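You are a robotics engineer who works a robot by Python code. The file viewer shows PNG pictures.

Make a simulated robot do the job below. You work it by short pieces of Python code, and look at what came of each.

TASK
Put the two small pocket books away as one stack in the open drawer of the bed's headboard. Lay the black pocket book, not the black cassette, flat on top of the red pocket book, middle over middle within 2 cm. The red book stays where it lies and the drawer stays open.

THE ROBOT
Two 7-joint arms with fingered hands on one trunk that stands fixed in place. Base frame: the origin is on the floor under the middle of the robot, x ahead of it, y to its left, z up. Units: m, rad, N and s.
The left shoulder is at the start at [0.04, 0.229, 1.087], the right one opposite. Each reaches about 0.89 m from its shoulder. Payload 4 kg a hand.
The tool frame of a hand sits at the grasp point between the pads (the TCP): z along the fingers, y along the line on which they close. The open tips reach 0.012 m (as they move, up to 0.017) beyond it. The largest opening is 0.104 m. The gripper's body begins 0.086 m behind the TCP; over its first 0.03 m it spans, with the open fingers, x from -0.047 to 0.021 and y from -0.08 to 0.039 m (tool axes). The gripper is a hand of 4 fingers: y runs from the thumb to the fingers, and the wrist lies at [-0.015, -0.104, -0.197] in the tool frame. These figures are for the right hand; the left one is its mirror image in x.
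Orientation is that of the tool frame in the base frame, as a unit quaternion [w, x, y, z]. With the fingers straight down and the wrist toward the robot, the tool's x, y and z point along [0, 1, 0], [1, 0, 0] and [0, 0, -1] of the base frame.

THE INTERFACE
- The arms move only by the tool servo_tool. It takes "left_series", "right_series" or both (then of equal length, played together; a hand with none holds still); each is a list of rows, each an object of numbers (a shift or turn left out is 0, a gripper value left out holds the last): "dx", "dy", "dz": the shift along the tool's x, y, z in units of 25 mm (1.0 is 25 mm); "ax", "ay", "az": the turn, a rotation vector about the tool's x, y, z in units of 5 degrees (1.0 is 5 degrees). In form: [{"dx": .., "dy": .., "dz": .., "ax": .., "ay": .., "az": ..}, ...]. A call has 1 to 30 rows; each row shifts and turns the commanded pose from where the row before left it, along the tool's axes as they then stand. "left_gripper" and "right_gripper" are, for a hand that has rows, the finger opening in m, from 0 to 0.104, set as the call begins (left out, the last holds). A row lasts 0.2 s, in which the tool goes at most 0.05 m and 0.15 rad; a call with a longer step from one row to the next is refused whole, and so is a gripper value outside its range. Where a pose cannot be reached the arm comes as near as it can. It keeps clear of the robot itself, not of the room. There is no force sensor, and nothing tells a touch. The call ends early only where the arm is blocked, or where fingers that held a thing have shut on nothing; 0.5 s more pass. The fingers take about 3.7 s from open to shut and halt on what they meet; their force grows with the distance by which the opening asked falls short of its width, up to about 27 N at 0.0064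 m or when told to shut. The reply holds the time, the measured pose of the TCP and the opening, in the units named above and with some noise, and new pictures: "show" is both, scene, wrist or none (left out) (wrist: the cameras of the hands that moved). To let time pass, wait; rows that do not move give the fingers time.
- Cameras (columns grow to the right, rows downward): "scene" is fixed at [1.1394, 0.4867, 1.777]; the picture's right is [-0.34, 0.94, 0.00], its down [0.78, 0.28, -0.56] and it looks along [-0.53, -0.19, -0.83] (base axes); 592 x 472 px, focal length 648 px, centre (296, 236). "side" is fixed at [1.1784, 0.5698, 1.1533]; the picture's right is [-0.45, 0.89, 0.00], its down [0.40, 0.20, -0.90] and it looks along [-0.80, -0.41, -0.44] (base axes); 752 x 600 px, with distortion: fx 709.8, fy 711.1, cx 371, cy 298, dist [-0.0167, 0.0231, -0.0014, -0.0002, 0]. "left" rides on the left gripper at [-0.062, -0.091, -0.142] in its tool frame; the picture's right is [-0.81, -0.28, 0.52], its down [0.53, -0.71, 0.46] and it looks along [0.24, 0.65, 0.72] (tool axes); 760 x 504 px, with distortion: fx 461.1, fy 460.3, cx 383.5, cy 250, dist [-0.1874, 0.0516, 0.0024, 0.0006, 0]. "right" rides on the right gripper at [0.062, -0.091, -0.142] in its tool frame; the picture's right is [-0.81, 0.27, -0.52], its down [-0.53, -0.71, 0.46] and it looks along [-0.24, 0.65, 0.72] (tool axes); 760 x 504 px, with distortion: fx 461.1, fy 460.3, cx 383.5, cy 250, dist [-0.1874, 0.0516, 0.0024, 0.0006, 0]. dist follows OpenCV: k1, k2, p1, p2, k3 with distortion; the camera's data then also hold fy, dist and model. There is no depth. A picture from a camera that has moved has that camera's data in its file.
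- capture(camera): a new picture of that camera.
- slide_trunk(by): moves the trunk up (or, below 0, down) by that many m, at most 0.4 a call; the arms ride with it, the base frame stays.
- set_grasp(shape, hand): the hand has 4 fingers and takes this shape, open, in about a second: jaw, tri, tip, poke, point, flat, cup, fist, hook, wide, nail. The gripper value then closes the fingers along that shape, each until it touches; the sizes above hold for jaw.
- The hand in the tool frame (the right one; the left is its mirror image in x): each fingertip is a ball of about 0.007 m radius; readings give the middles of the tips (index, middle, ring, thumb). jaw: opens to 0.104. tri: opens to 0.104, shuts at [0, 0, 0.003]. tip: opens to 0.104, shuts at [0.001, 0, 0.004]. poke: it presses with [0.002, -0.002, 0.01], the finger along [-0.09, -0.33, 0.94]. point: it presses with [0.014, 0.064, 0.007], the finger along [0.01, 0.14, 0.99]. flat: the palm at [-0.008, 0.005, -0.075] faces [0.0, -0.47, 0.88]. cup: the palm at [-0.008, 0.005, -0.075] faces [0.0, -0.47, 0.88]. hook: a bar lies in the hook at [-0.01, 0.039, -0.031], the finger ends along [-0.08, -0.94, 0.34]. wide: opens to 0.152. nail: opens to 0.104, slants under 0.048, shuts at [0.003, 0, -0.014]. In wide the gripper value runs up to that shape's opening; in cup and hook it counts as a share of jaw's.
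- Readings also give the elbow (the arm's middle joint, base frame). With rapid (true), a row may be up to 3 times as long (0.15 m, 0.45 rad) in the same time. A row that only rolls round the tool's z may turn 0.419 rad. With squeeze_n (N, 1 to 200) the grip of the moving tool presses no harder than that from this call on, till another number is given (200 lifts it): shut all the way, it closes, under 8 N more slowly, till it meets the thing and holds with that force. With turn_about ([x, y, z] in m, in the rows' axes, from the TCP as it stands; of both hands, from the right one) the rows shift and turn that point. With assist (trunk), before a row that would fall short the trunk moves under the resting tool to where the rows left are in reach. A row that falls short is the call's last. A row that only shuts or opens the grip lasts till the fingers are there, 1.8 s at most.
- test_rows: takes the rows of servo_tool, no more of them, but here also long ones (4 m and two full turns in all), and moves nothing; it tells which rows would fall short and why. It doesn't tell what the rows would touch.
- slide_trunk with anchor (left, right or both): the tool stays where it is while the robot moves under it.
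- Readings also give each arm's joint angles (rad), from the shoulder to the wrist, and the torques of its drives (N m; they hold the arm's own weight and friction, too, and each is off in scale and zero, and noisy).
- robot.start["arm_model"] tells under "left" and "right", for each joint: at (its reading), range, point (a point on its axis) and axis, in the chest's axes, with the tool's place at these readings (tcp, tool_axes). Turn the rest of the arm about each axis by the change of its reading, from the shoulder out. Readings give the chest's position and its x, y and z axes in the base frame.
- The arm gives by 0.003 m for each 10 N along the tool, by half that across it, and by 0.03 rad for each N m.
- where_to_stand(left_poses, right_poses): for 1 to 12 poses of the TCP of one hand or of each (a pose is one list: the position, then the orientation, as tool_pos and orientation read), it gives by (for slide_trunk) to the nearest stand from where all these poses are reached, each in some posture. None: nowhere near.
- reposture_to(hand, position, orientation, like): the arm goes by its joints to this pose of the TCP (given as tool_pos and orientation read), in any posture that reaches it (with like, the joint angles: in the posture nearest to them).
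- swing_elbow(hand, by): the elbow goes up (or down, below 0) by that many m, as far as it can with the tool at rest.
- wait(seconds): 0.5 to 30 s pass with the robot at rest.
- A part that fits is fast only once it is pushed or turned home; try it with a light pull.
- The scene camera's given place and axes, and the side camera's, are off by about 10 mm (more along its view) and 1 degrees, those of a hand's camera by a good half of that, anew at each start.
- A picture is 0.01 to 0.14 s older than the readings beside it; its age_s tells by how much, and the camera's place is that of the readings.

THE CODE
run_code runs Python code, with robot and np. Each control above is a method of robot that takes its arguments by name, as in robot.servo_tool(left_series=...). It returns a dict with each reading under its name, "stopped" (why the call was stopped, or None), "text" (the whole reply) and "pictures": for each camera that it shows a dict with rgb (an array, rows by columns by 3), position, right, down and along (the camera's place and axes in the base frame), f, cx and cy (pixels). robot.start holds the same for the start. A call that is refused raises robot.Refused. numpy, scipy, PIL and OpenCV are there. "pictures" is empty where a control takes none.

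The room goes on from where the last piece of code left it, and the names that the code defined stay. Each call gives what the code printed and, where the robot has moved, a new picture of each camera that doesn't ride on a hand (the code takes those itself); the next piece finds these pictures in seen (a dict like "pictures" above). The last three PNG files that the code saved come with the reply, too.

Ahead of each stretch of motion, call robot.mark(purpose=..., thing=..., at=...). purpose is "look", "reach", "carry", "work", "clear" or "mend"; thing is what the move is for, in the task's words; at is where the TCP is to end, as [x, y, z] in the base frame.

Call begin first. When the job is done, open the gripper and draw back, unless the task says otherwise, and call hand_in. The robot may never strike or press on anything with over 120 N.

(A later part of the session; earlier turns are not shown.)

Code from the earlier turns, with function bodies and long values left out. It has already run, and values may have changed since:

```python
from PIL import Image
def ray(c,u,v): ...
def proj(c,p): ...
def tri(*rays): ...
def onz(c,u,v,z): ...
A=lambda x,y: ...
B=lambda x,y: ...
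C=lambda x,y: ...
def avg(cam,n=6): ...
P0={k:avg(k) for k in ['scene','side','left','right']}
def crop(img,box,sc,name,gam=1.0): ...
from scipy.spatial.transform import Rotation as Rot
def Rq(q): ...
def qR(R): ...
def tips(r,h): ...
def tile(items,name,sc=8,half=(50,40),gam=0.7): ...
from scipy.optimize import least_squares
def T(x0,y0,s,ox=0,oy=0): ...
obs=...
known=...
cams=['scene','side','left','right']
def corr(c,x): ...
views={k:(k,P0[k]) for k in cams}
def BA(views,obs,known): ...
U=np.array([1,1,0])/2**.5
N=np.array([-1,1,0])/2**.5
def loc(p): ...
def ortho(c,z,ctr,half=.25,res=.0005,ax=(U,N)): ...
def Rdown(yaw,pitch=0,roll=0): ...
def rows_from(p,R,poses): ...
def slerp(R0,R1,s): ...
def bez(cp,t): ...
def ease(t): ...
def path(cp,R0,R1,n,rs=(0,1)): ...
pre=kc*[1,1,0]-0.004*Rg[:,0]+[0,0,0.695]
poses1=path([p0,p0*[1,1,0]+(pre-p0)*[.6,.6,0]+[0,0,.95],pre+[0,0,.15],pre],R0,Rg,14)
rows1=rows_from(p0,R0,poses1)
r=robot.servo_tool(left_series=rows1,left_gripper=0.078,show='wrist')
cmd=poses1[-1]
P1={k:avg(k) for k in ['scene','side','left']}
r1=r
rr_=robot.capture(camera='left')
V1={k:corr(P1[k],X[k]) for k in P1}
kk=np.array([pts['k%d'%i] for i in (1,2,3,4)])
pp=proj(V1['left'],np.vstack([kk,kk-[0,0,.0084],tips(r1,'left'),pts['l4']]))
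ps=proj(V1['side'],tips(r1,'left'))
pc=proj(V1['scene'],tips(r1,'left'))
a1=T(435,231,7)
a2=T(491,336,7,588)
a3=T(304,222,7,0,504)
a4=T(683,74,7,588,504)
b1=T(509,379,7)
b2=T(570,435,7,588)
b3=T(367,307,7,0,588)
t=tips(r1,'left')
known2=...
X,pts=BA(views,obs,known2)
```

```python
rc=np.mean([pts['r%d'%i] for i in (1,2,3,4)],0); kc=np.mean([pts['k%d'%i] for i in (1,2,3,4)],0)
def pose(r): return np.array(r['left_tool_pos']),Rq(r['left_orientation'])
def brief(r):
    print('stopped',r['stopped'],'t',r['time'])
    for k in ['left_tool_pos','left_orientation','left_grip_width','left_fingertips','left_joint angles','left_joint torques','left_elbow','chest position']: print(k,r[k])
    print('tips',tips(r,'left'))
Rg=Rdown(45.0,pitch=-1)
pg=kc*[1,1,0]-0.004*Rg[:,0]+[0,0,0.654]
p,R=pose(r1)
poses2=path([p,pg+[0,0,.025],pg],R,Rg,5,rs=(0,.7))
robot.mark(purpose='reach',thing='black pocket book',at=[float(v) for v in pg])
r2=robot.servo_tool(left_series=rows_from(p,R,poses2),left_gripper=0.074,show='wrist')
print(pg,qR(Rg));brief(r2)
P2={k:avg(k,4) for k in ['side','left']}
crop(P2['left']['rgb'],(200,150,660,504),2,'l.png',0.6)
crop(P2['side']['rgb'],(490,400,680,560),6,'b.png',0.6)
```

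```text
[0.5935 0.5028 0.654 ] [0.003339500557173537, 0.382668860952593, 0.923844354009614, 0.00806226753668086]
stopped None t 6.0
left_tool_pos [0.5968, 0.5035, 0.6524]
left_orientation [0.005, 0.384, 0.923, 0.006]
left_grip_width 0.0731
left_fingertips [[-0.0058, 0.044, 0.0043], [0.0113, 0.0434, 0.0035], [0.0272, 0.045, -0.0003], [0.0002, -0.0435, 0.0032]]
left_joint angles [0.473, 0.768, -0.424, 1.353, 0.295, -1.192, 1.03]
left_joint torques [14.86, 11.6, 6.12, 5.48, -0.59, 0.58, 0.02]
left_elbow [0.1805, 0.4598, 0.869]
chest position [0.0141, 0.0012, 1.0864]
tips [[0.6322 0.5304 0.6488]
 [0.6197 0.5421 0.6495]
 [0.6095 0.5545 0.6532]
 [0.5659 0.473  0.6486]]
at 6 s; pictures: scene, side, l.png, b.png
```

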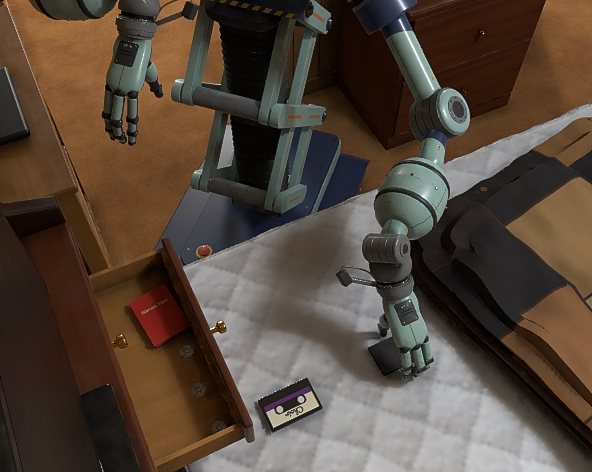

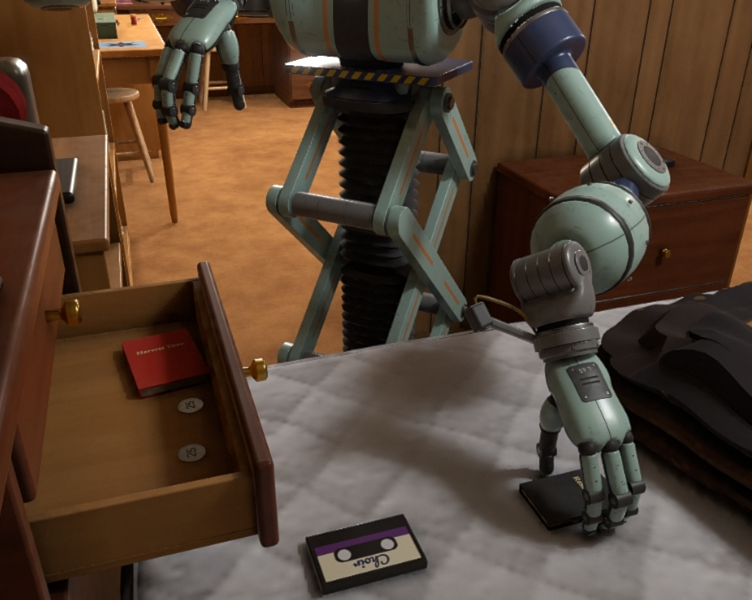

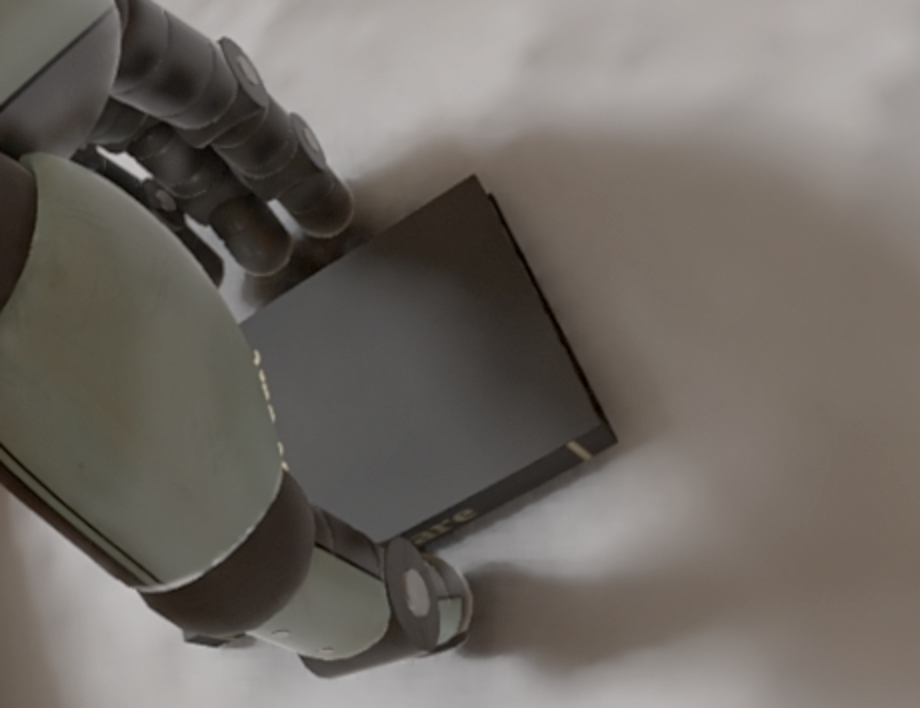

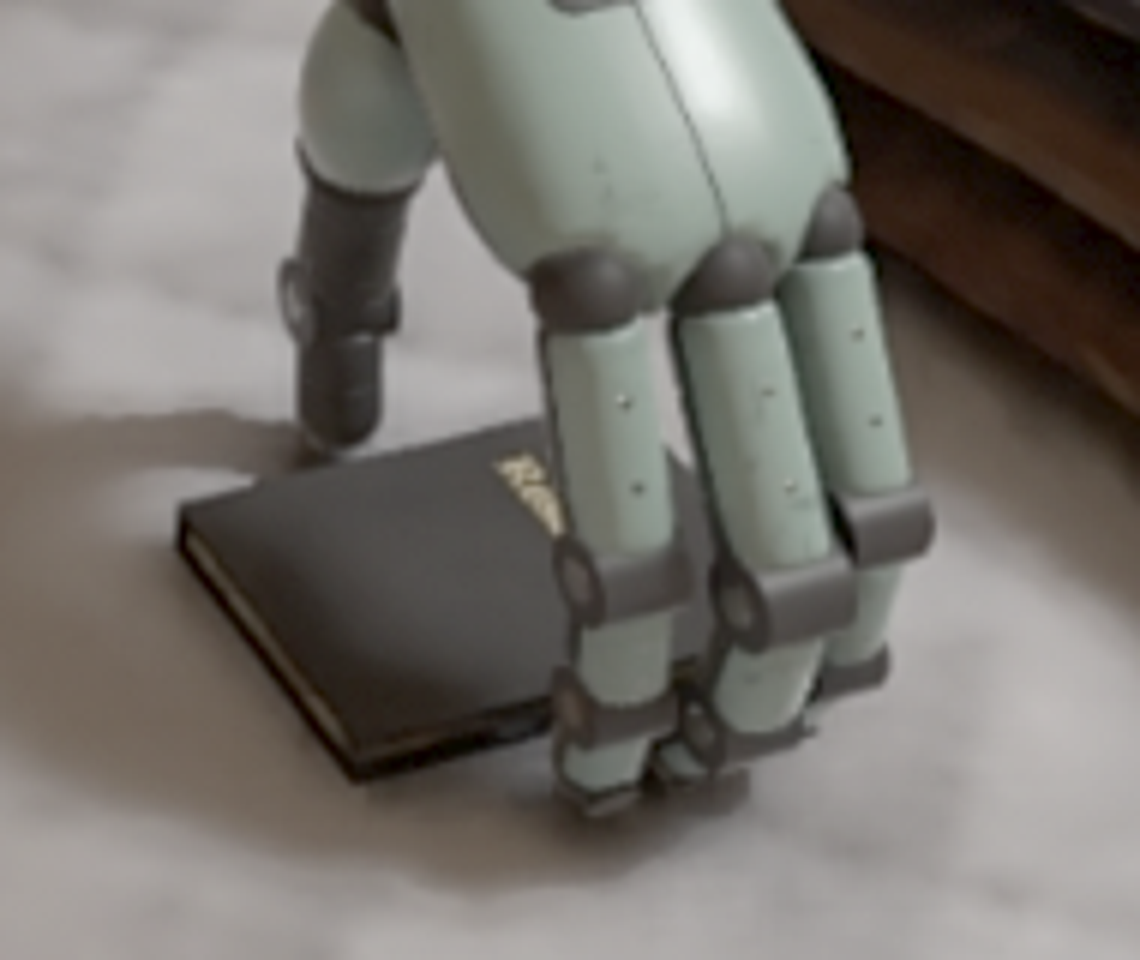

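```python
def apply(cmd,rows):
    p,R=cmd
    for w in rows:
        p=p+R@np.array([w.get(k,0) for k in('dx','dy','dz')])*.025
        R=R@Rot.from_rotvec(np.radians(5*np.array([w.get(k,0) for k in('ax','ay','az')]))).as_matrix()
    return p,R
cmd=apply(cmd,rows_from(*pose(r1),poses2)); print(cmd[0],qR(cmd[1]))
rows=[{'dy':-0.1}]+[{'dx':0}]*5
robot.mark(purpose='reach',thing='black pocket book',at=[float(v) for v in apply(cmd,rows)[0]])
r3=robot.servo_tool(left_series=rows,left_gripper=0.0,squeeze_n=10,show='wrist')
cmd=apply(cmd,rows);brief(r3)
P3={k:avg(k,4) for k in ['side','left','scene']}
crop(P3['left']['rgb'],(200,150,660,504),2,'l.png',0.6)
crop(P3['side']['rgb'],(490,400,680,560),6,'b.png',0.6)
```

```text
[0.5978 0.5032 0.6531] [0.007346855335049619, 0.3837045034908273, 0.9233822065086409, 0.009065231424367102]
stopped None t 7.6
left_tool_pos [0.5939, 0.5019, 0.6543]
left_orientation [0.005, 0.384, 0.923, 0.006]
left_grip_width 0.0544
left_fingertips [[-0.0063, 0.0358, 0.0042], [0.0113, 0.0364, 0.0038], [0.0269, 0.0338, -0.0003], [-0.0014, -0.0351, 0.0031]]
left_joint angles [0.466, 0.771, -0.422, 1.367, 0.293, -1.197, 1.037]
left_joint torques [15.27, 11.14, 5.97, 5.04, -0.56, 0.48, -0.01]
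left_elbow [0.1765, 0.4604, 0.8694]
chest position [0.014, 0.0012, 1.0864]
tips [[0.6238 0.5227 0.6507]
 [0.6118 0.5356 0.651 ]
 [0.5989 0.5448 0.655 ]
 [0.57   0.4762 0.6507]]
at 8 s; pictures: scene, side, l.png, b.png
```

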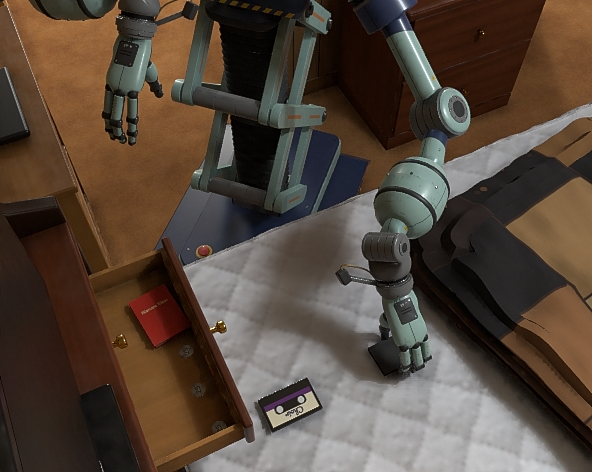

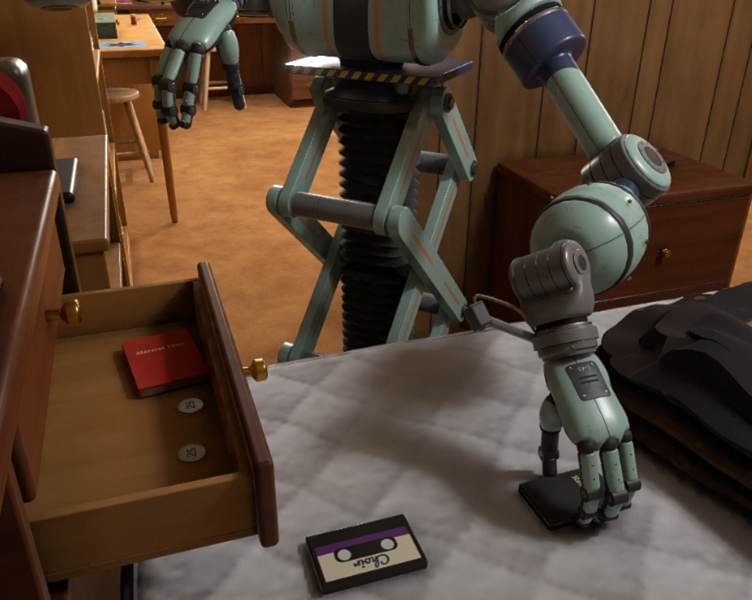

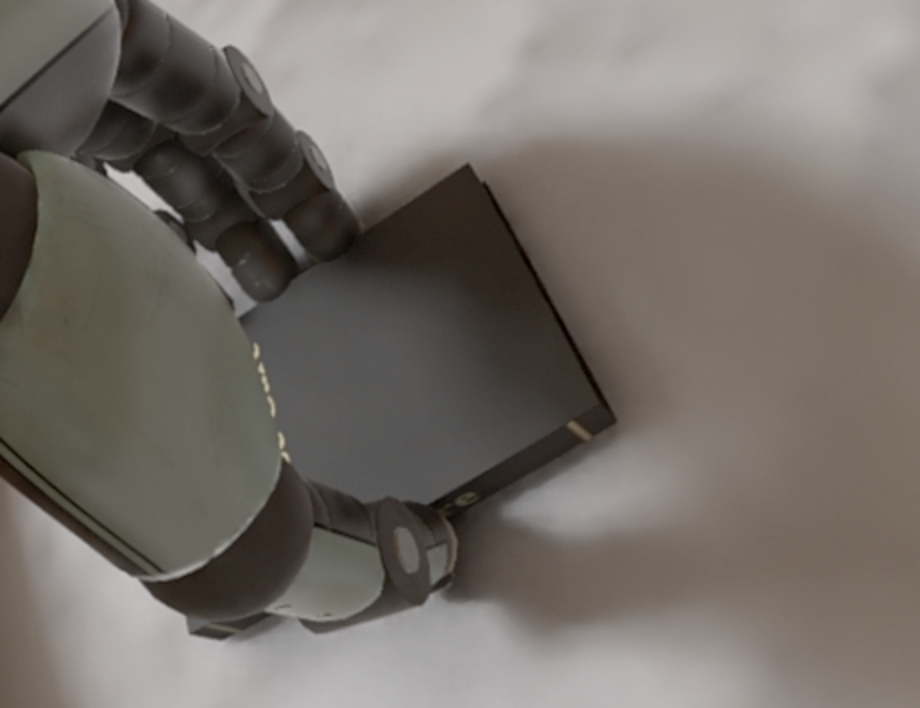

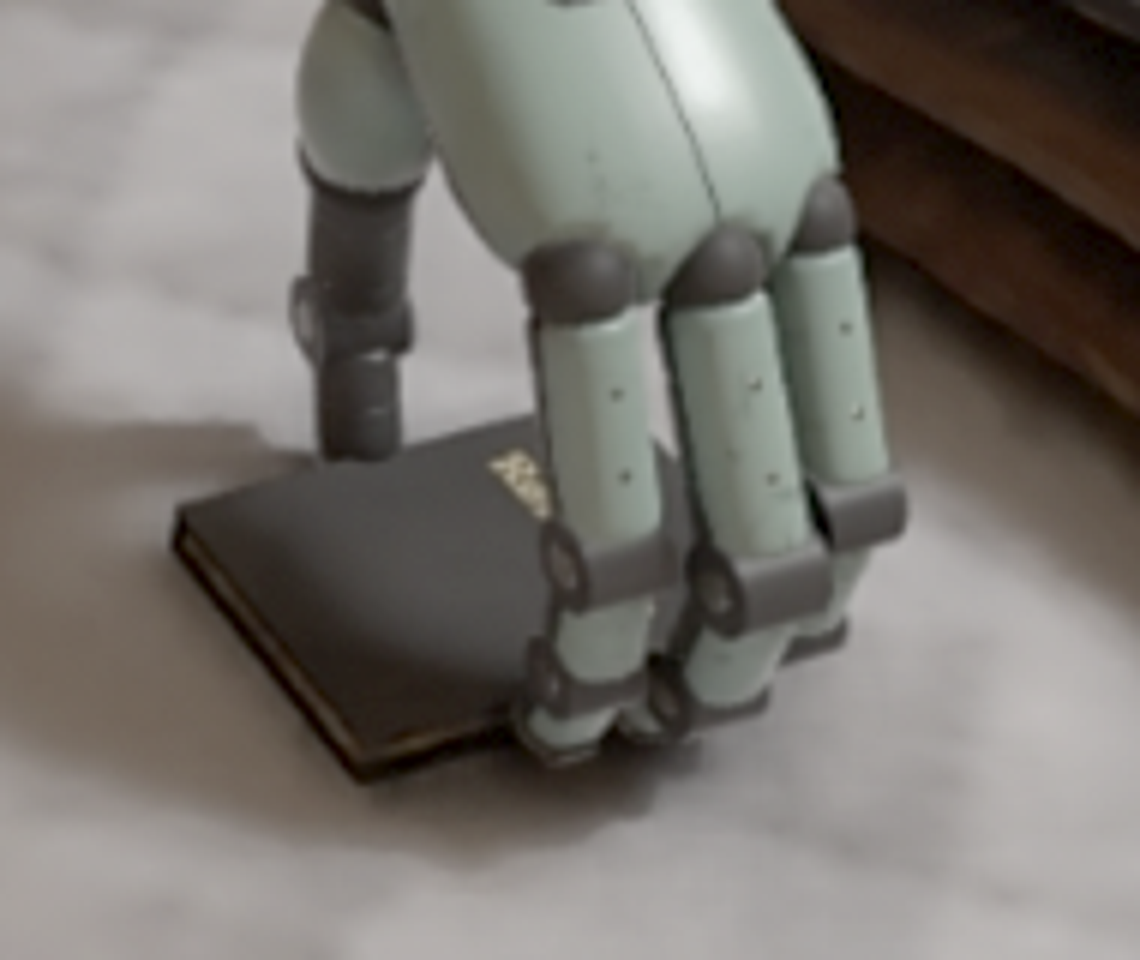

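```python
up=cmd[0]+[0,0,.045]
poses=path([cmd[0],up],cmd[1],cmd[1],5)
rows=rows_from(*cmd,poses)
robot.mark(purpose='carry',thing='black pocket book',at=[float(v) for v in up])
r4=robot.servo_tool(left_series=rows,show='wrist')
cmd=apply(cmd,rows);brief(r4)
P4={k:avg(k,4) for k in ['side','left','scene']}
crop(P4['left']['rgb'],(200,150,660,504),2,'l.png',0.6)
crop(P4['side']['rgb'],(490,370,680,530),6,'b.png',0.6)
```

```text
stopped None t 9.0
left_tool_pos [0.5945, 0.5014, 0.6996]
left_orientation [0.005, 0.384, 0.923, 0.006]
left_grip_width 0.0547
left_fingertips [[-0.0063, 0.0358, 0.0042], [0.0113, 0.0364, 0.0038], [0.0274, 0.0328, 0.0003], [-0.0014, -0.0351, 0.0031]]
left_joint angles [0.489, 0.812, -0.391, 1.461, 0.337, -1.302, 1.014]
left_joint torques [14.86, 11.56, 6.37, 5.57, -0.6, 0.47, 0.01]
left_elbow [0.1783, 0.4714, 0.8819]
chest position [0.0141, 0.0012, 1.0864]
tips [[0.6244 0.5222 0.696 ]
 [0.6124 0.5351 0.6963]
 [0.5985 0.544  0.6997]
 [0.5706 0.4757 0.696 ]]
at 9 s; pictures: scene, side, l.png, b.png
```

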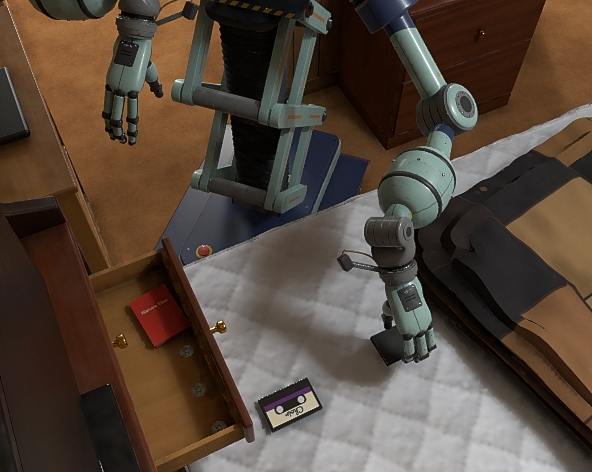

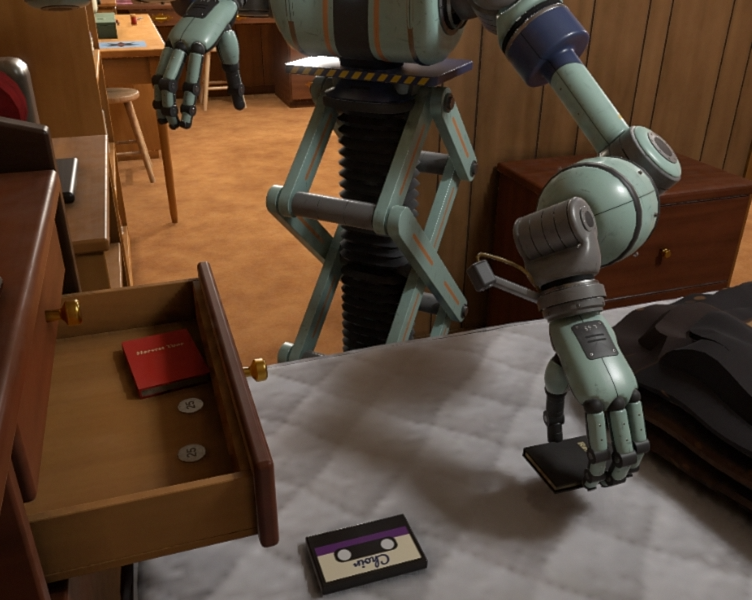

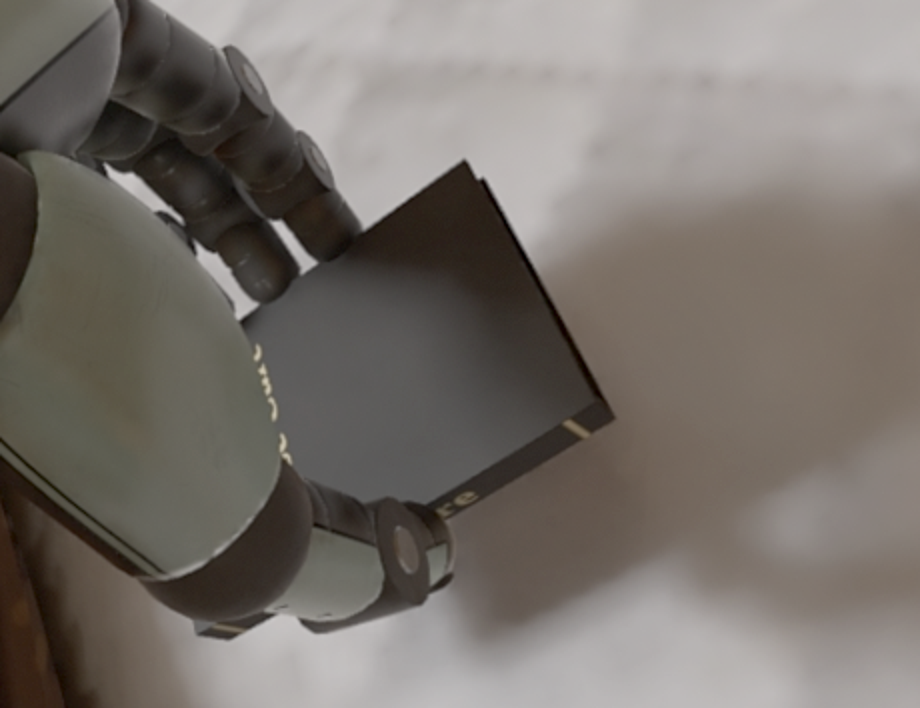

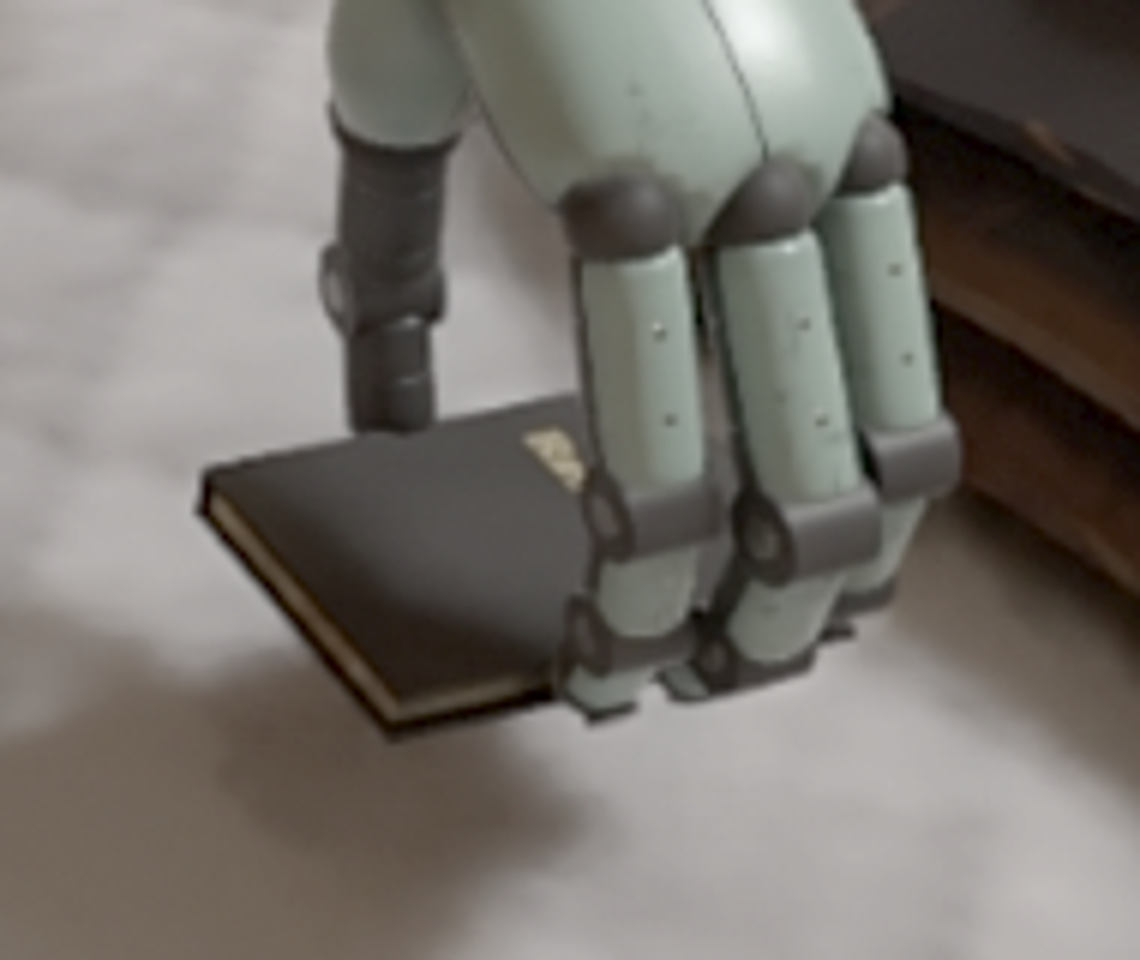

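```python
Lb,Wb,Hb=0.0893,0.0597,0.0084
# book frame = tool-like axes, origin middle of top face
BK={'k1':[-Lb/2,-Wb/2,0],'k2':[Lb/2,-Wb/2,0],'k3':[Lb/2,Wb/2,0],'k4':[-Lb/2,Wb/2,0]}
BK.update({k+'b':v[:2]+[Hb] for k,v in list(BK.items())})
def fitbook(r,ob):
    p,R=pose(r)
    def res(x):
        Rb=Rot.from_rotvec(x[3:]).as_matrix()
        return np.concatenate([proj(c,p+R@(x[:3]+Rb@np.array(BK[n])))[0]-uv for c,n,uv in ob])
    s=least_squares(res,np.zeros(6),x_scale=.01); print('book in tool',s.x[:3],np.degrees(s.x[3:]),'res',np.round(s.fun,1)); return s.x
lw=T(200,150,2); s4=T(490,370,6); s3=T(490,400,6)
V4={k:corr(P4[k],X[k]) for k in P4};V3={k:corr(P3[k],X[k]) for k in P3}
xb3=fitbook(r3,[(V3['left'],'k4',lw(469,163)),(V3['left'],'k1',lw(601,402)),(V3['left'],'k1b',lw(618,422)),(V3['left'],'k2b',lw(222,639)),(V3['left'],'k2',lw(189,634)),(V3['side'],'k1',s3(177,507)),(V3['side'],'k4b',s3(361,786))])
xb=fitbook(r4,[(V4['left'],'k4',lw(465,158)),(V4['left'],'k1',lw(598,399)),(V4['left'],'k1b',lw(616,418)),(V4['left'],'k2b',lw(229,640)),(V4['left'],'k2',lw(196,635)),(V4['side'],'k1',s4(203,470)),(V4['side'],'k4b',s4(391,744))])
crop(r4['pictures']['left']['rgb'],(200,150,660,504),2,'l.png',0.6)
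crop(robot.capture(camera='left')['pictures']['left']['rgb'],(200,150,660,504),2,'l2.png',0.6)
p,R=pose(r4)
for n,a,b in [('thumb IP disc',lw(405,549),s4(333,290)),('index PIP',lw(249,77),s4(606,520)),('index DIP',lw(315,158),s4(583,637))]:
    q,e=tri(ray(V4['left'],*a),ray(V4['side'],*b));print(n,R.T@(q-p),e)
```

```text
book in tool [0.0048 0.0002 0.0042] [ 1.3794 -0.4887 -1.1688] res [ 0.8 -0.7 -0.4  1.2 -0.5 -1.4 -1.2  0.6  1.   0.3  0.   0.5 -0.7  0.5]
book in tool [ 0.0054 -0.0003  0.0041] [ 1.016  -2.5991 -1.3083] res [ 0.7 -0.2 -0.3  1.1 -0.2 -1.4 -1.   0.2  0.9  0.3  0.1  0.3 -0.2 -0.1]
thumb IP disc [-0.0088 -0.0438 -0.0189] [np.float64(0.0001073159046812063), np.float64(0.00010731590468124192)]
index PIP [-0.0156  0.043  -0.0364] [np.float64(5.283665944012466e-05), np.float64(5.283665944014145e-05)]
index DIP [-0.0135  0.0403 -0.0116] [np.float64(0.0003262840653558461), np.float64(0.00032628406535588437)]
at 9 s; pictures: l.png, l2.png
```

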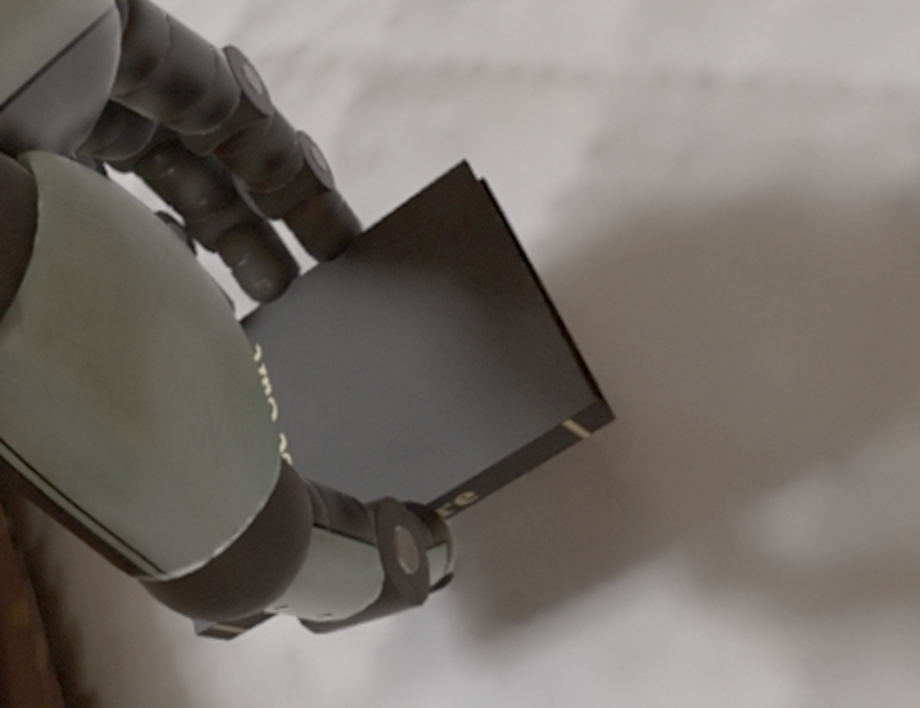

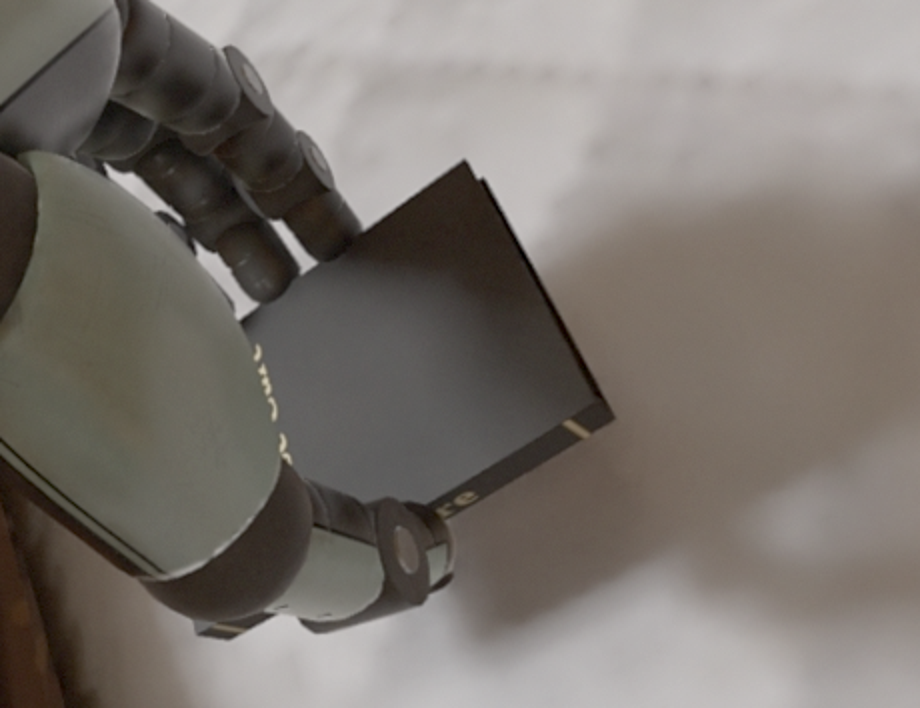

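```python
def place_pose(xb,off,tilt,gap=0.0):
    Rl=Rdown(-37.0)                      # level book frame, aligned with the red book
    Rbk=Rl@Rot.from_rotvec(np.radians([tilt,0,0])).as_matrix()
    piv=rc+Rl[:,1]*0.0347+[0,0,gap]      # red book's far top edge
    top=piv-Rbk@np.array([0,0.0347-off,Hb])
    Rt=Rbk@Rot.from_rotvec(xb[3:]).as_matrix().T
    return top-Rt@xb[:3],Rt
pp_,Rp=place_pose(xb,0.011,8)
hand={'thumbIP':([-.001,-.044,-.019],.0087),'thumbMCP':([0,-.045,-.052],.012),'thumbtip':([-.001,-.035,.003],.008),'idxPIP':([-.008,.043,-.036],.01),'midPIP':([.014,.051,-.034],.01),'ringPIP':([.034,.044,-.036],.011),'MCP':([.035,.028,-.085],.013),'cam':([-.062,-.091,-.142],.025)}
def parts(p,R):
    d={k:(loc(p+R@np.array(v)),r) for k,(v,r) in hand.items()}
    Rb=Rot.from_rotvec(xb[3:]).as_matrix()
    for k in ['k1b','k2b','k3b','k4b']: d[k]=(loc(p+R@(xb[:3]+Rb@np.array(BK[k]))),0)
    return d
boxes={'innerwall':([-.1,.042,.75],[.255,.052,.808]),'front':([-.113,.051,.74],[.265,.064,.822]),'knob':([.063,.06,.768],[.089,.095,.795]),'upper':([-.12,-.3,.81],[.3,-.09,.93]),'shelf':([-.12,-.3,.915],[.6,-.081,.938]),'panel':([-.145,-.3,0],[-.12,-.08,.99]),'knob2':([.063,-.09,.855],[.089,-.061,.882]),'side':([-.104,-.09,.75],[-.092,.05,.808])}
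def clear(poses):
    out={}
    for i,(p,R) in enumerate(poses):
        for k,(q,r) in parts(p,R).items():
            for b,(lo,hi) in boxes.items():
                d=np.linalg.norm(np.maximum(0,np.maximum(np.array(lo)-q,q-np.array(hi))))-r
                if d<out.get(b,(9,))[0]: out[b]=(round(float(d),4),k,i)
    return out
print(pp_,loc(pp_));print(parts(pp_,Rp));print(clear([(pp_+[0,0,z],Rp) for z in np.arange(0,.07,.005)]))
hov=pp_+[0,0,.058]
cp=[cmd[0],cmd[0]+[0,0,.17],hov+N*.16+U*.02+[0,0,.065],hov+N*.005+[0,0,.06],hov]
print(clear(path(cp,cmd[1],Rp,200,rs=(0,.85))))
poses5=path(cp,cmd[1],Rp,20,rs=(0,.85));rows5=rows_from(*cmd,poses5)
print(max(np.linalg.norm([r['dx'],r['dy'],r['dz']])*.025 for r in rows5),max(np.radians(np.linalg.norm([r['ax'],r['ay'],r['az']])*5) for r in rows5))
print(np.array([loc(p) for p,_ in poses5]))
print(robot.test_rows(left_series=rows_from(*cmd,poses5+[(pp_,Rp)]))['text'])
```

```text
[0.722  0.0842 0.7835] [-0.0038 -0.0137  0.7835]
{'thumbIP': (array([-0.0104,  0.0272,  0.8077]), 0.0087), 'thumbMCP': (array([-0.0104,  0.0241,  0.8406]), 0.012), 'thumbtip': (array([-0.0087,  0.0211,  0.7848]), 0.008), 'idxPIP': (array([-0.0078, -0.0615,  0.8136]), 0.01), 'midPIP': (array([ 0.0151, -0.0667,  0.8116]), 0.01), 'ringPIP': (array([ 0.0341, -0.0578,  0.8153]), 0.011), 'MCP': (array([ 0.0318, -0.0481,  0.8658]), 0.013), 'cam': (array([-0.0798,  0.0513,  0.9328]), 0.025), 'k1b': (array([-0.0468,  0.0119,  0.7756]), 0), 'k2b': (array([0.0417, 0.0244, 0.7756]), 0), 'k3b': (array([ 0.0499, -0.0342,  0.7673]), 0), 'k4b': (array([-0.0385, -0.0466,  0.7673]), 0)}
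{'innerwall': (0.0061, 'thumbIP', 0), 'front': (0.0151, 'thumbIP', 2), 'knob': (0.0415, 'k2b', 0), 'upper': (0.0133, 'midPIP', 0), 'shelf': (0.0199, 'MCP', 14), 'panel': (0.088, 'k4b', 0), 'knob2': (0.0181, 'ringPIP', 8), 'side': (0.0452, 'k1b', 0)}
{'innerwall': (0.0311, 'k2b', 199), 'front': (0.0284, 'thumbtip', 199), 'knob': (0.0567, 'k2b', 199), 'upper': (0.0133, 'midPIP', 197), 'shelf': (0.0199, 'MCP', 199), 'panel': (0.088, 'k4b', 197), 'knob2': (0.0181, 'ringPIP', 190), 'side': (0.052, 'k1b', 199)}
0.04053807268698558 0.12879565712474764
[[ 0.2022  0.3705  0.702 ]
 [ 0.2016  0.3698  0.7132]
 [ 0.1995  0.3672  0.7307]
 [ 0.1943  0.3607  0.7526]
 [ 0.1851  0.3487  0.7765]
 [ 0.1717  0.3308  0.7999]
 [ 0.155   0.3076  0.8211]
 [ 0.1361  0.28    0.8394]
 [ 0.1161  0.2492  0.8546]
 [ 0.0958  0.2163  0.8666]
 [ 0.076   0.1821  0.8757]
 [ 0.0575  0.1475  0.8818]
 [ 0.0406  0.1135  0.8851]
 [ 0.0261  0.0809  0.8854]
 [ 0.0142  0.0509  0.8828]
 [ 0.0053  0.0247  0.8769]
 [-0.0004  0.004   0.8676]
 [-0.0031 -0.0087  0.8557]
 [-0.0037 -0.0131  0.8454]
 [-0.0038 -0.0137  0.8415]]
every row is in reach
left fingertips at the last pose, as now bent (base frame): [[0.744, 0.058, 0.776], [0.755, 0.071, 0.777], [0.763, 0.085, 0.782], [0.692, 0.106, 0.786]]
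at 9 s; pictures: scene, side
```

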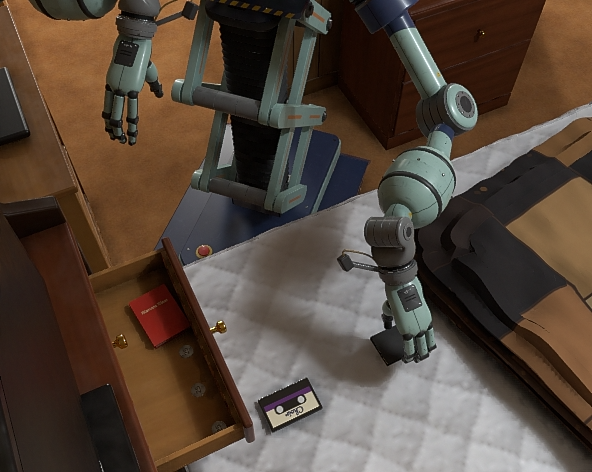

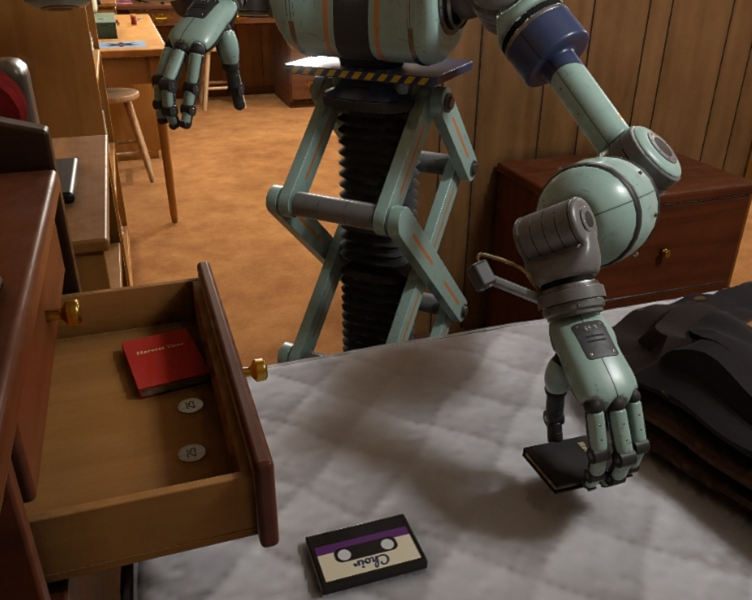

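```python
robot.mark(purpose='carry',thing='black pocket book',at=[float(v) for v in hov])
r5=robot.servo_tool(left_series=rows5,show='wrist')
cmd=apply(cmd,rows5);print(cmd[0],qR(cmd[1]));brief(r5)
P5={k:avg(k,4) for k in ['side','left','scene','right']}
crop(P5['left']['rgb'],(160,100,760,504),2,'l.png',0.6)
crop(P5['side']['rgb'],(40,150,280,420),4,'b.png',0.6)
crop(P5['right']['rgb'],(160,0,440,240),4,'c.png',0.6)
```

```text
[0.722  0.0842 0.8415] [-0.06422962783425436, 0.8987720059234562, 0.4336186688456127, -0.0076345468208135914]
stopped None t 13.4
left_tool_pos [0.7208, 0.0853, 0.8418]
left_orientation [-0.064, 0.898, 0.436, -0.01]
left_grip_width 0.0538
left_fingertips [[-0.0063, 0.0358, 0.0042], [0.0113, 0.0364, 0.0038], [0.027, 0.0312, -0.0009], [0.0006, -0.0349, 0.0037]]
left_joint angles [1.197, 0.166, -0.749, 0.953, 0.845, -1.356, -0.183]
left_joint torques [24.56, -0.11, 5.23, 5.95, 0.19, 0.79, -0.03]
left_elbow [0.3675, 0.2645, 0.9845]
chest position [0.0151, -0.0, 1.0854]
tips [[0.7446 0.0589 0.833 ]
 [0.756  0.0723 0.834 ]
 [0.762  0.0873 0.8399]
 [0.6936 0.1075 0.8425]]
at 13 s; pictures: scene, side, l.png, b.png, c.png
```

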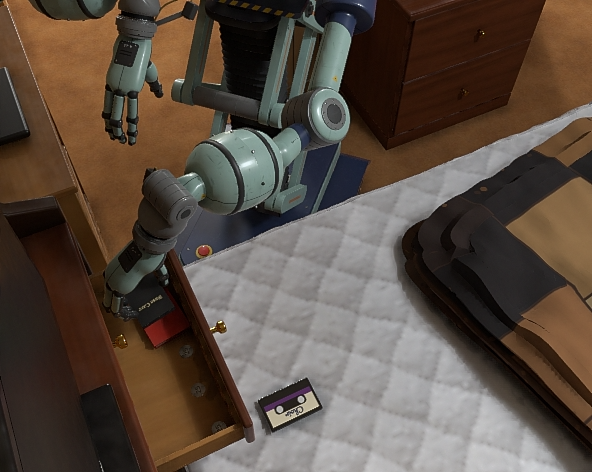

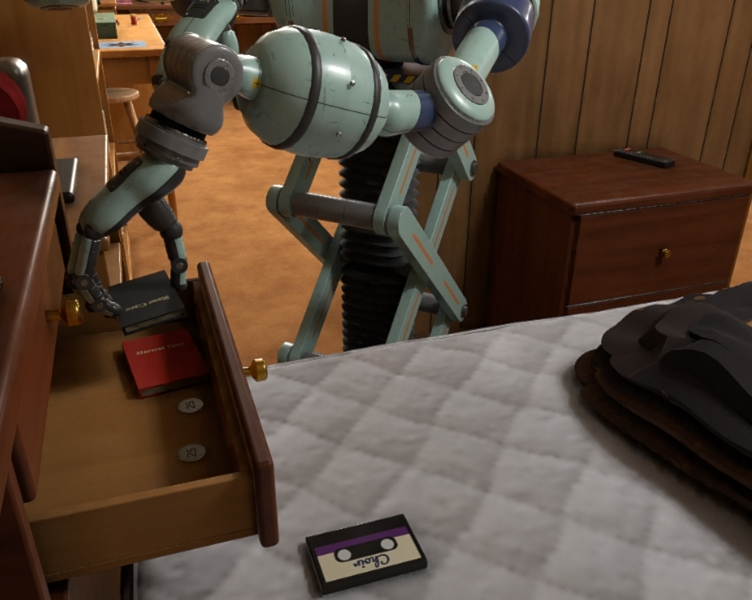

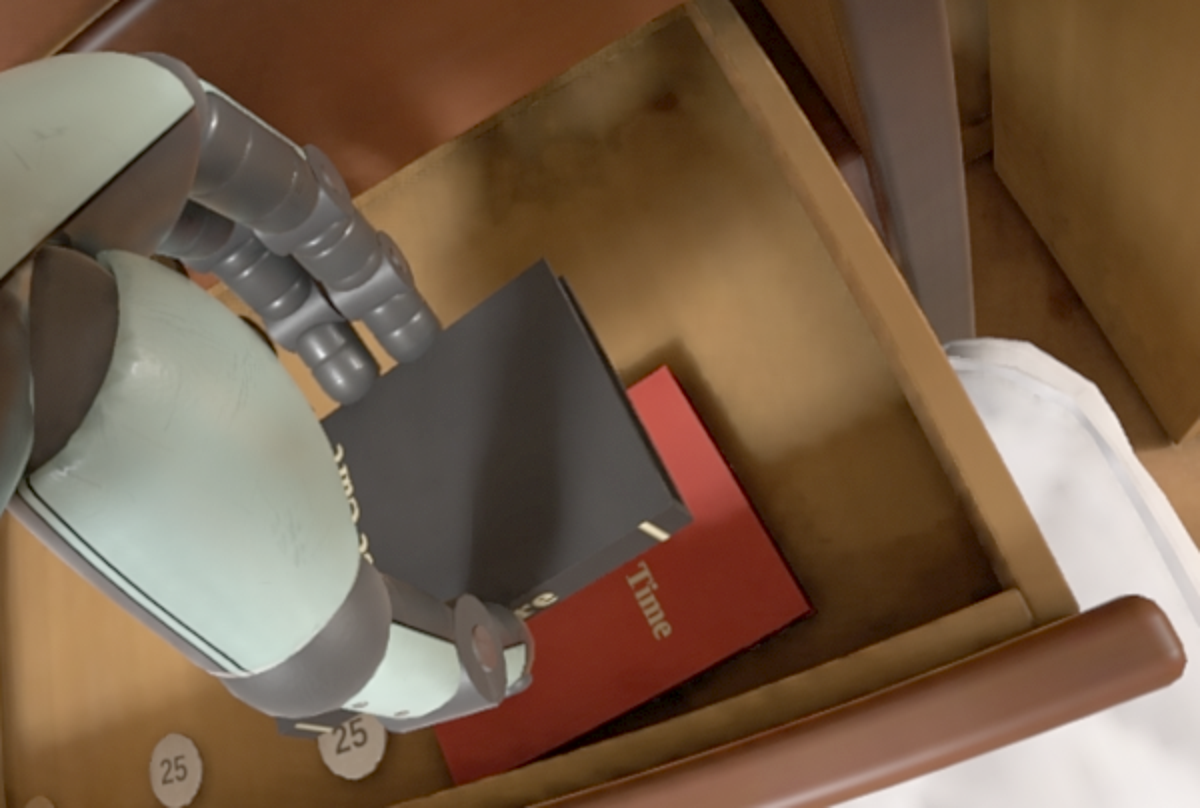

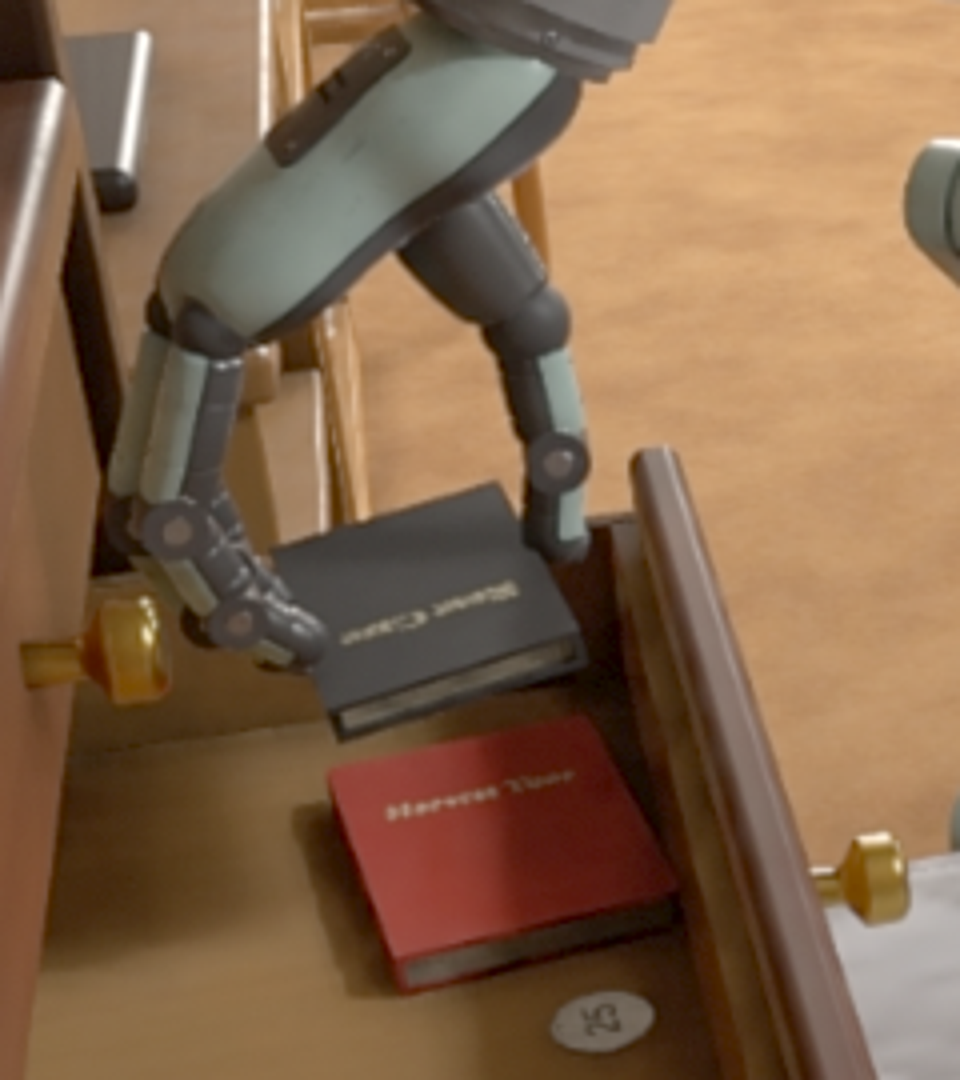

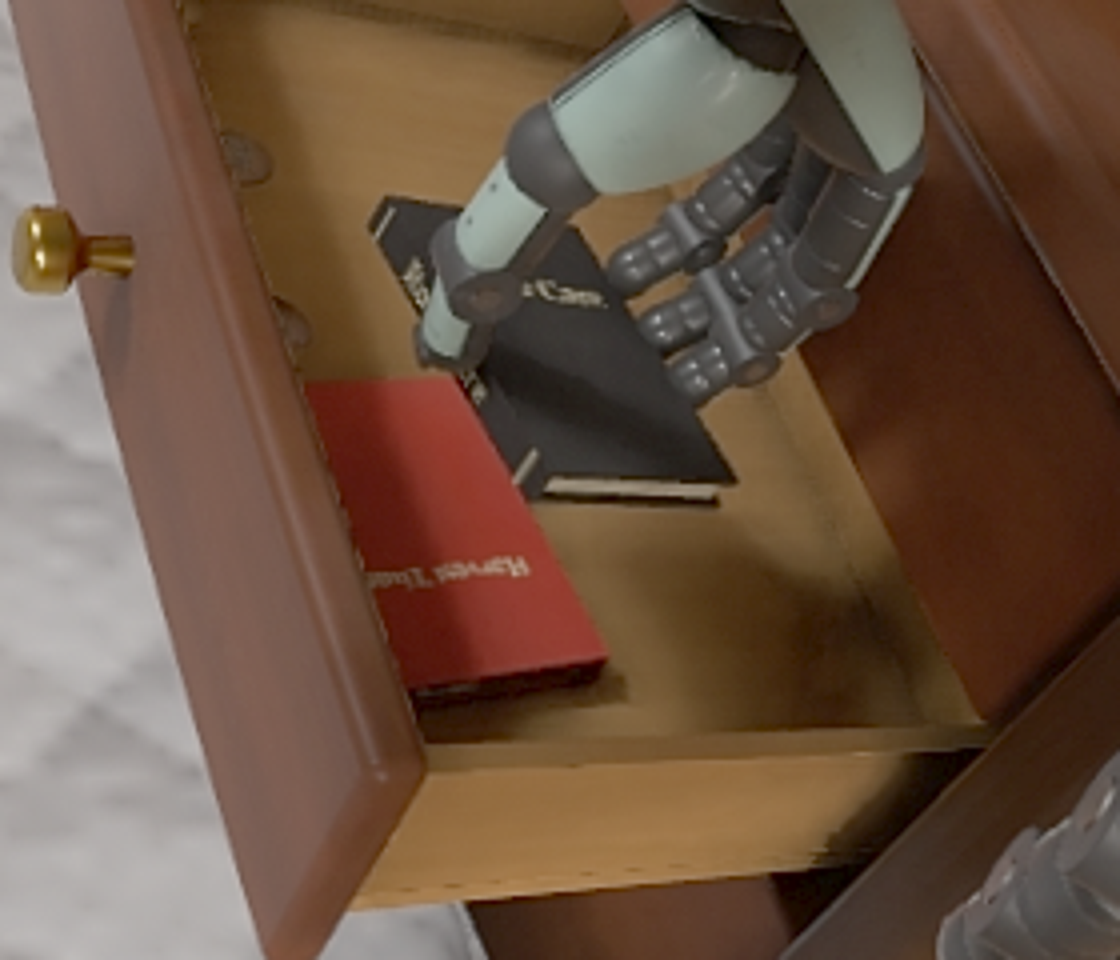

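```python
l5=T(160,100,2);s5=T(40,150,4);g5=T(160,0,4)
views.update({k+'5':(k,P5[k]) for k in P5})
obs['r1']['left5']=l5(666,364);obs['r2']['left5']=l5(811,608)
obs['coin1']['left5']=l5(351,740);obs['coin2']['left5']=l5(176,770)
obs['iw']={'left5':l5(1018,588),'side':B(580,124)}
obs['q1']={'left5':l5(676,499),'side5':s5(497,481),'right5':g5(547,473)}
obs['q4']={'left5':l5(544,258),'side5':s5(269,551),'right5':g5(739,482)}
obs['q2']={'left5':l5(278,735),'side5':s5(579,629),'right5':g5(385,196)}
t=tips(r5,'left')
known3=known2+[('left5',t[0],l5(411,333),2),('left5',t[1],l5(348,374),2),('right5',t[2],g5(631,271),1),('side5',t[2],s5(304,640),1)]
X,pts=BA(views,obs,known3)
V={k:corr(P0[k],X[k]) for k in cams};V5={k:corr(P5[k],X[k]) for k in cams}
rc=np.mean([pts['r%d'%i] for i in (1,2,3,4)],0);print('rc',rc,'iw',loc(pts['iw']))
for uv in [l5(1018,588),l5(700,702),l5(460,786)]: print('wall',loc(onz(V5['left'],*uv,pts['iw'][2])))
xb=fitbook(r5,[(V5[v[:-1]],n.replace('q','k'),uv) for n in('q1','q2','q4') for v,uv in obs[n].items()]+[(V5['side'],'k3b',s5(338,743)),(V5['side'],'k2b',s5(587,667)),(V5['left'],'k1b',l5(694,519))])
p,R=pose(r5)
a,e=tri(ray(V5['left'],*l5(484,647)),ray(V5['right'],*g5(485,299)));print('IP',R.T@(a-p),loc(a),e)
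def onx(c,uv,x):
    o,d=ray(c,*uv);o=R.T@(o-p);d=R.T@d;return o+d*(x-o[0])/d[0]
for nm,uv,x in [('IP out',s5(587,455),0),('nail',s5(589,545),0),('mid',s5(577,400),0),('MCP',s5(571,318),0),('midPIP',s5(103,515),.014)]:
    q=onx(V5['side'],uv,x);print(nm,q,loc(p+R@q))
print('book',loc(p+R@xb[:3]))
```

```text
rms 0.5778244164079893 max 2.3860413033042613
scene [ 0.0026 -0.0018  0.0023  0.0066  0.0112  0.0065]
side [-0.0026  0.004  -0.0045 -0.0013  0.0064 -0.004 ]
left [ 0.0001 -0.0001  0.0022  0.0027  0.0063  0.0005]
right [-0.0002 -0.001  -0.0099  0.0157  0.0046  0.0037]
k1 [0.6006 0.4536 0.6506] [0.0003 0.0004 0.0006]
k2 [0.5382 0.516  0.6522] [0.0006 0.0005 0.0007]
k3 [0.58   0.5588 0.6512] [0.0007 0.0005 0.0007]
k4 [0.6432 0.4957 0.6508] [0.0004 0.0004 0.0005]
h1 [0.7683 0.3364 0.6517] [0.0006 0.0005 0.0007]
h2 [0.7386 0.366  0.6515] [0.0006 0.0005 0.0007]
l1 [0.8039 0.3374 0.6513] [0.0006 0.0005 0.0007]
l2 [0.7393 0.4011 0.6517] [0.0005 0.0004 0.0006]
l3 [0.7739 0.3079 0.651 ] [0.0006 0.0005 0.0007]
l4 [0.7099 0.3719 0.6518] [0.0005 0.0005 0.0007]
r1 [0.7138 0.0356 0.7681] [0.0004 0.0004 0.0006]
r2 [0.6581 0.0777 0.7686] [0.0004 0.0004 0.0007]
r3 [0.7176 0.1569 0.7681] [0.0013 0.0011 0.0014]
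r4 [0.7736 0.1155 0.7677] [0.0006 0.0005 0.0007]
knob [0.7085 0.2116 0.7817] [0.0008 0.0007 0.0009]
knob2 [0.8187 0.1017 0.8693] [0.001  0.0009 0.001 ]
coin1 [0.7607 0.1667 0.7579] [0.0007 0.0006 0.0009]
coin2 [0.8164 0.2124 0.7573] [0.0007 0.0006 0.0008]
iw [0.6195 0.0601 0.8064] [0.0004 0.0004 0.0008]
q1 [0.6713 0.0695 0.8431] [0.0004 0.0003 0.0006]
q4 [0.7187 0.0345 0.8347] [0.0005 0.0004 0.0006]
q2 [0.7255 0.1419 0.8409] [0.0005 0.0004 0.0006]
rc [0.7158 0.0964 0.7681] iw [-0.0938  0.0424  0.8064]
wall [-0.0938  0.0424  0.8064]
wall [-0.0328  0.0407  0.8064]
wall [0.0221 0.0416 0.8064]
book in tool [ 0.0026 -0.0002  0.0044] [ 0.8323 -3.5116 -0.9658] res [-1.1  1.8  0.5  0.4 -0.2  0.3  1.3 -0.6 -0.  -0.1 -0.1  0.1  0.3 -0.2
  0.4  0.4 -0.7  0.3  0.1 -0.7  0.1 -2.2 -0.7 -1.6]
IP [-0.0113 -0.0433 -0.0184] [-0.0212  0.0276  0.865 ] [np.float64(3.057101355132784e-05), np.float64(3.0571013551332815e-05)]
IP out [ 0.     -0.0484 -0.0167] [-0.0105  0.0341  0.8643]
nail [ 0.     -0.0431  0.007 ] [-0.0093  0.0319  0.8402]
mid [ 0.     -0.0495 -0.0315] [-0.011   0.0333  0.8791]
MCP [ 0.     -0.0532 -0.0524] [-0.0119  0.0343  0.9004]
midPIP [ 0.014   0.0623 -0.0406] [ 0.0161 -0.0763  0.8749]
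book [-0.0016 -0.0104  0.8376]
at 13 s; pictures: none, as the robot has not moved
```

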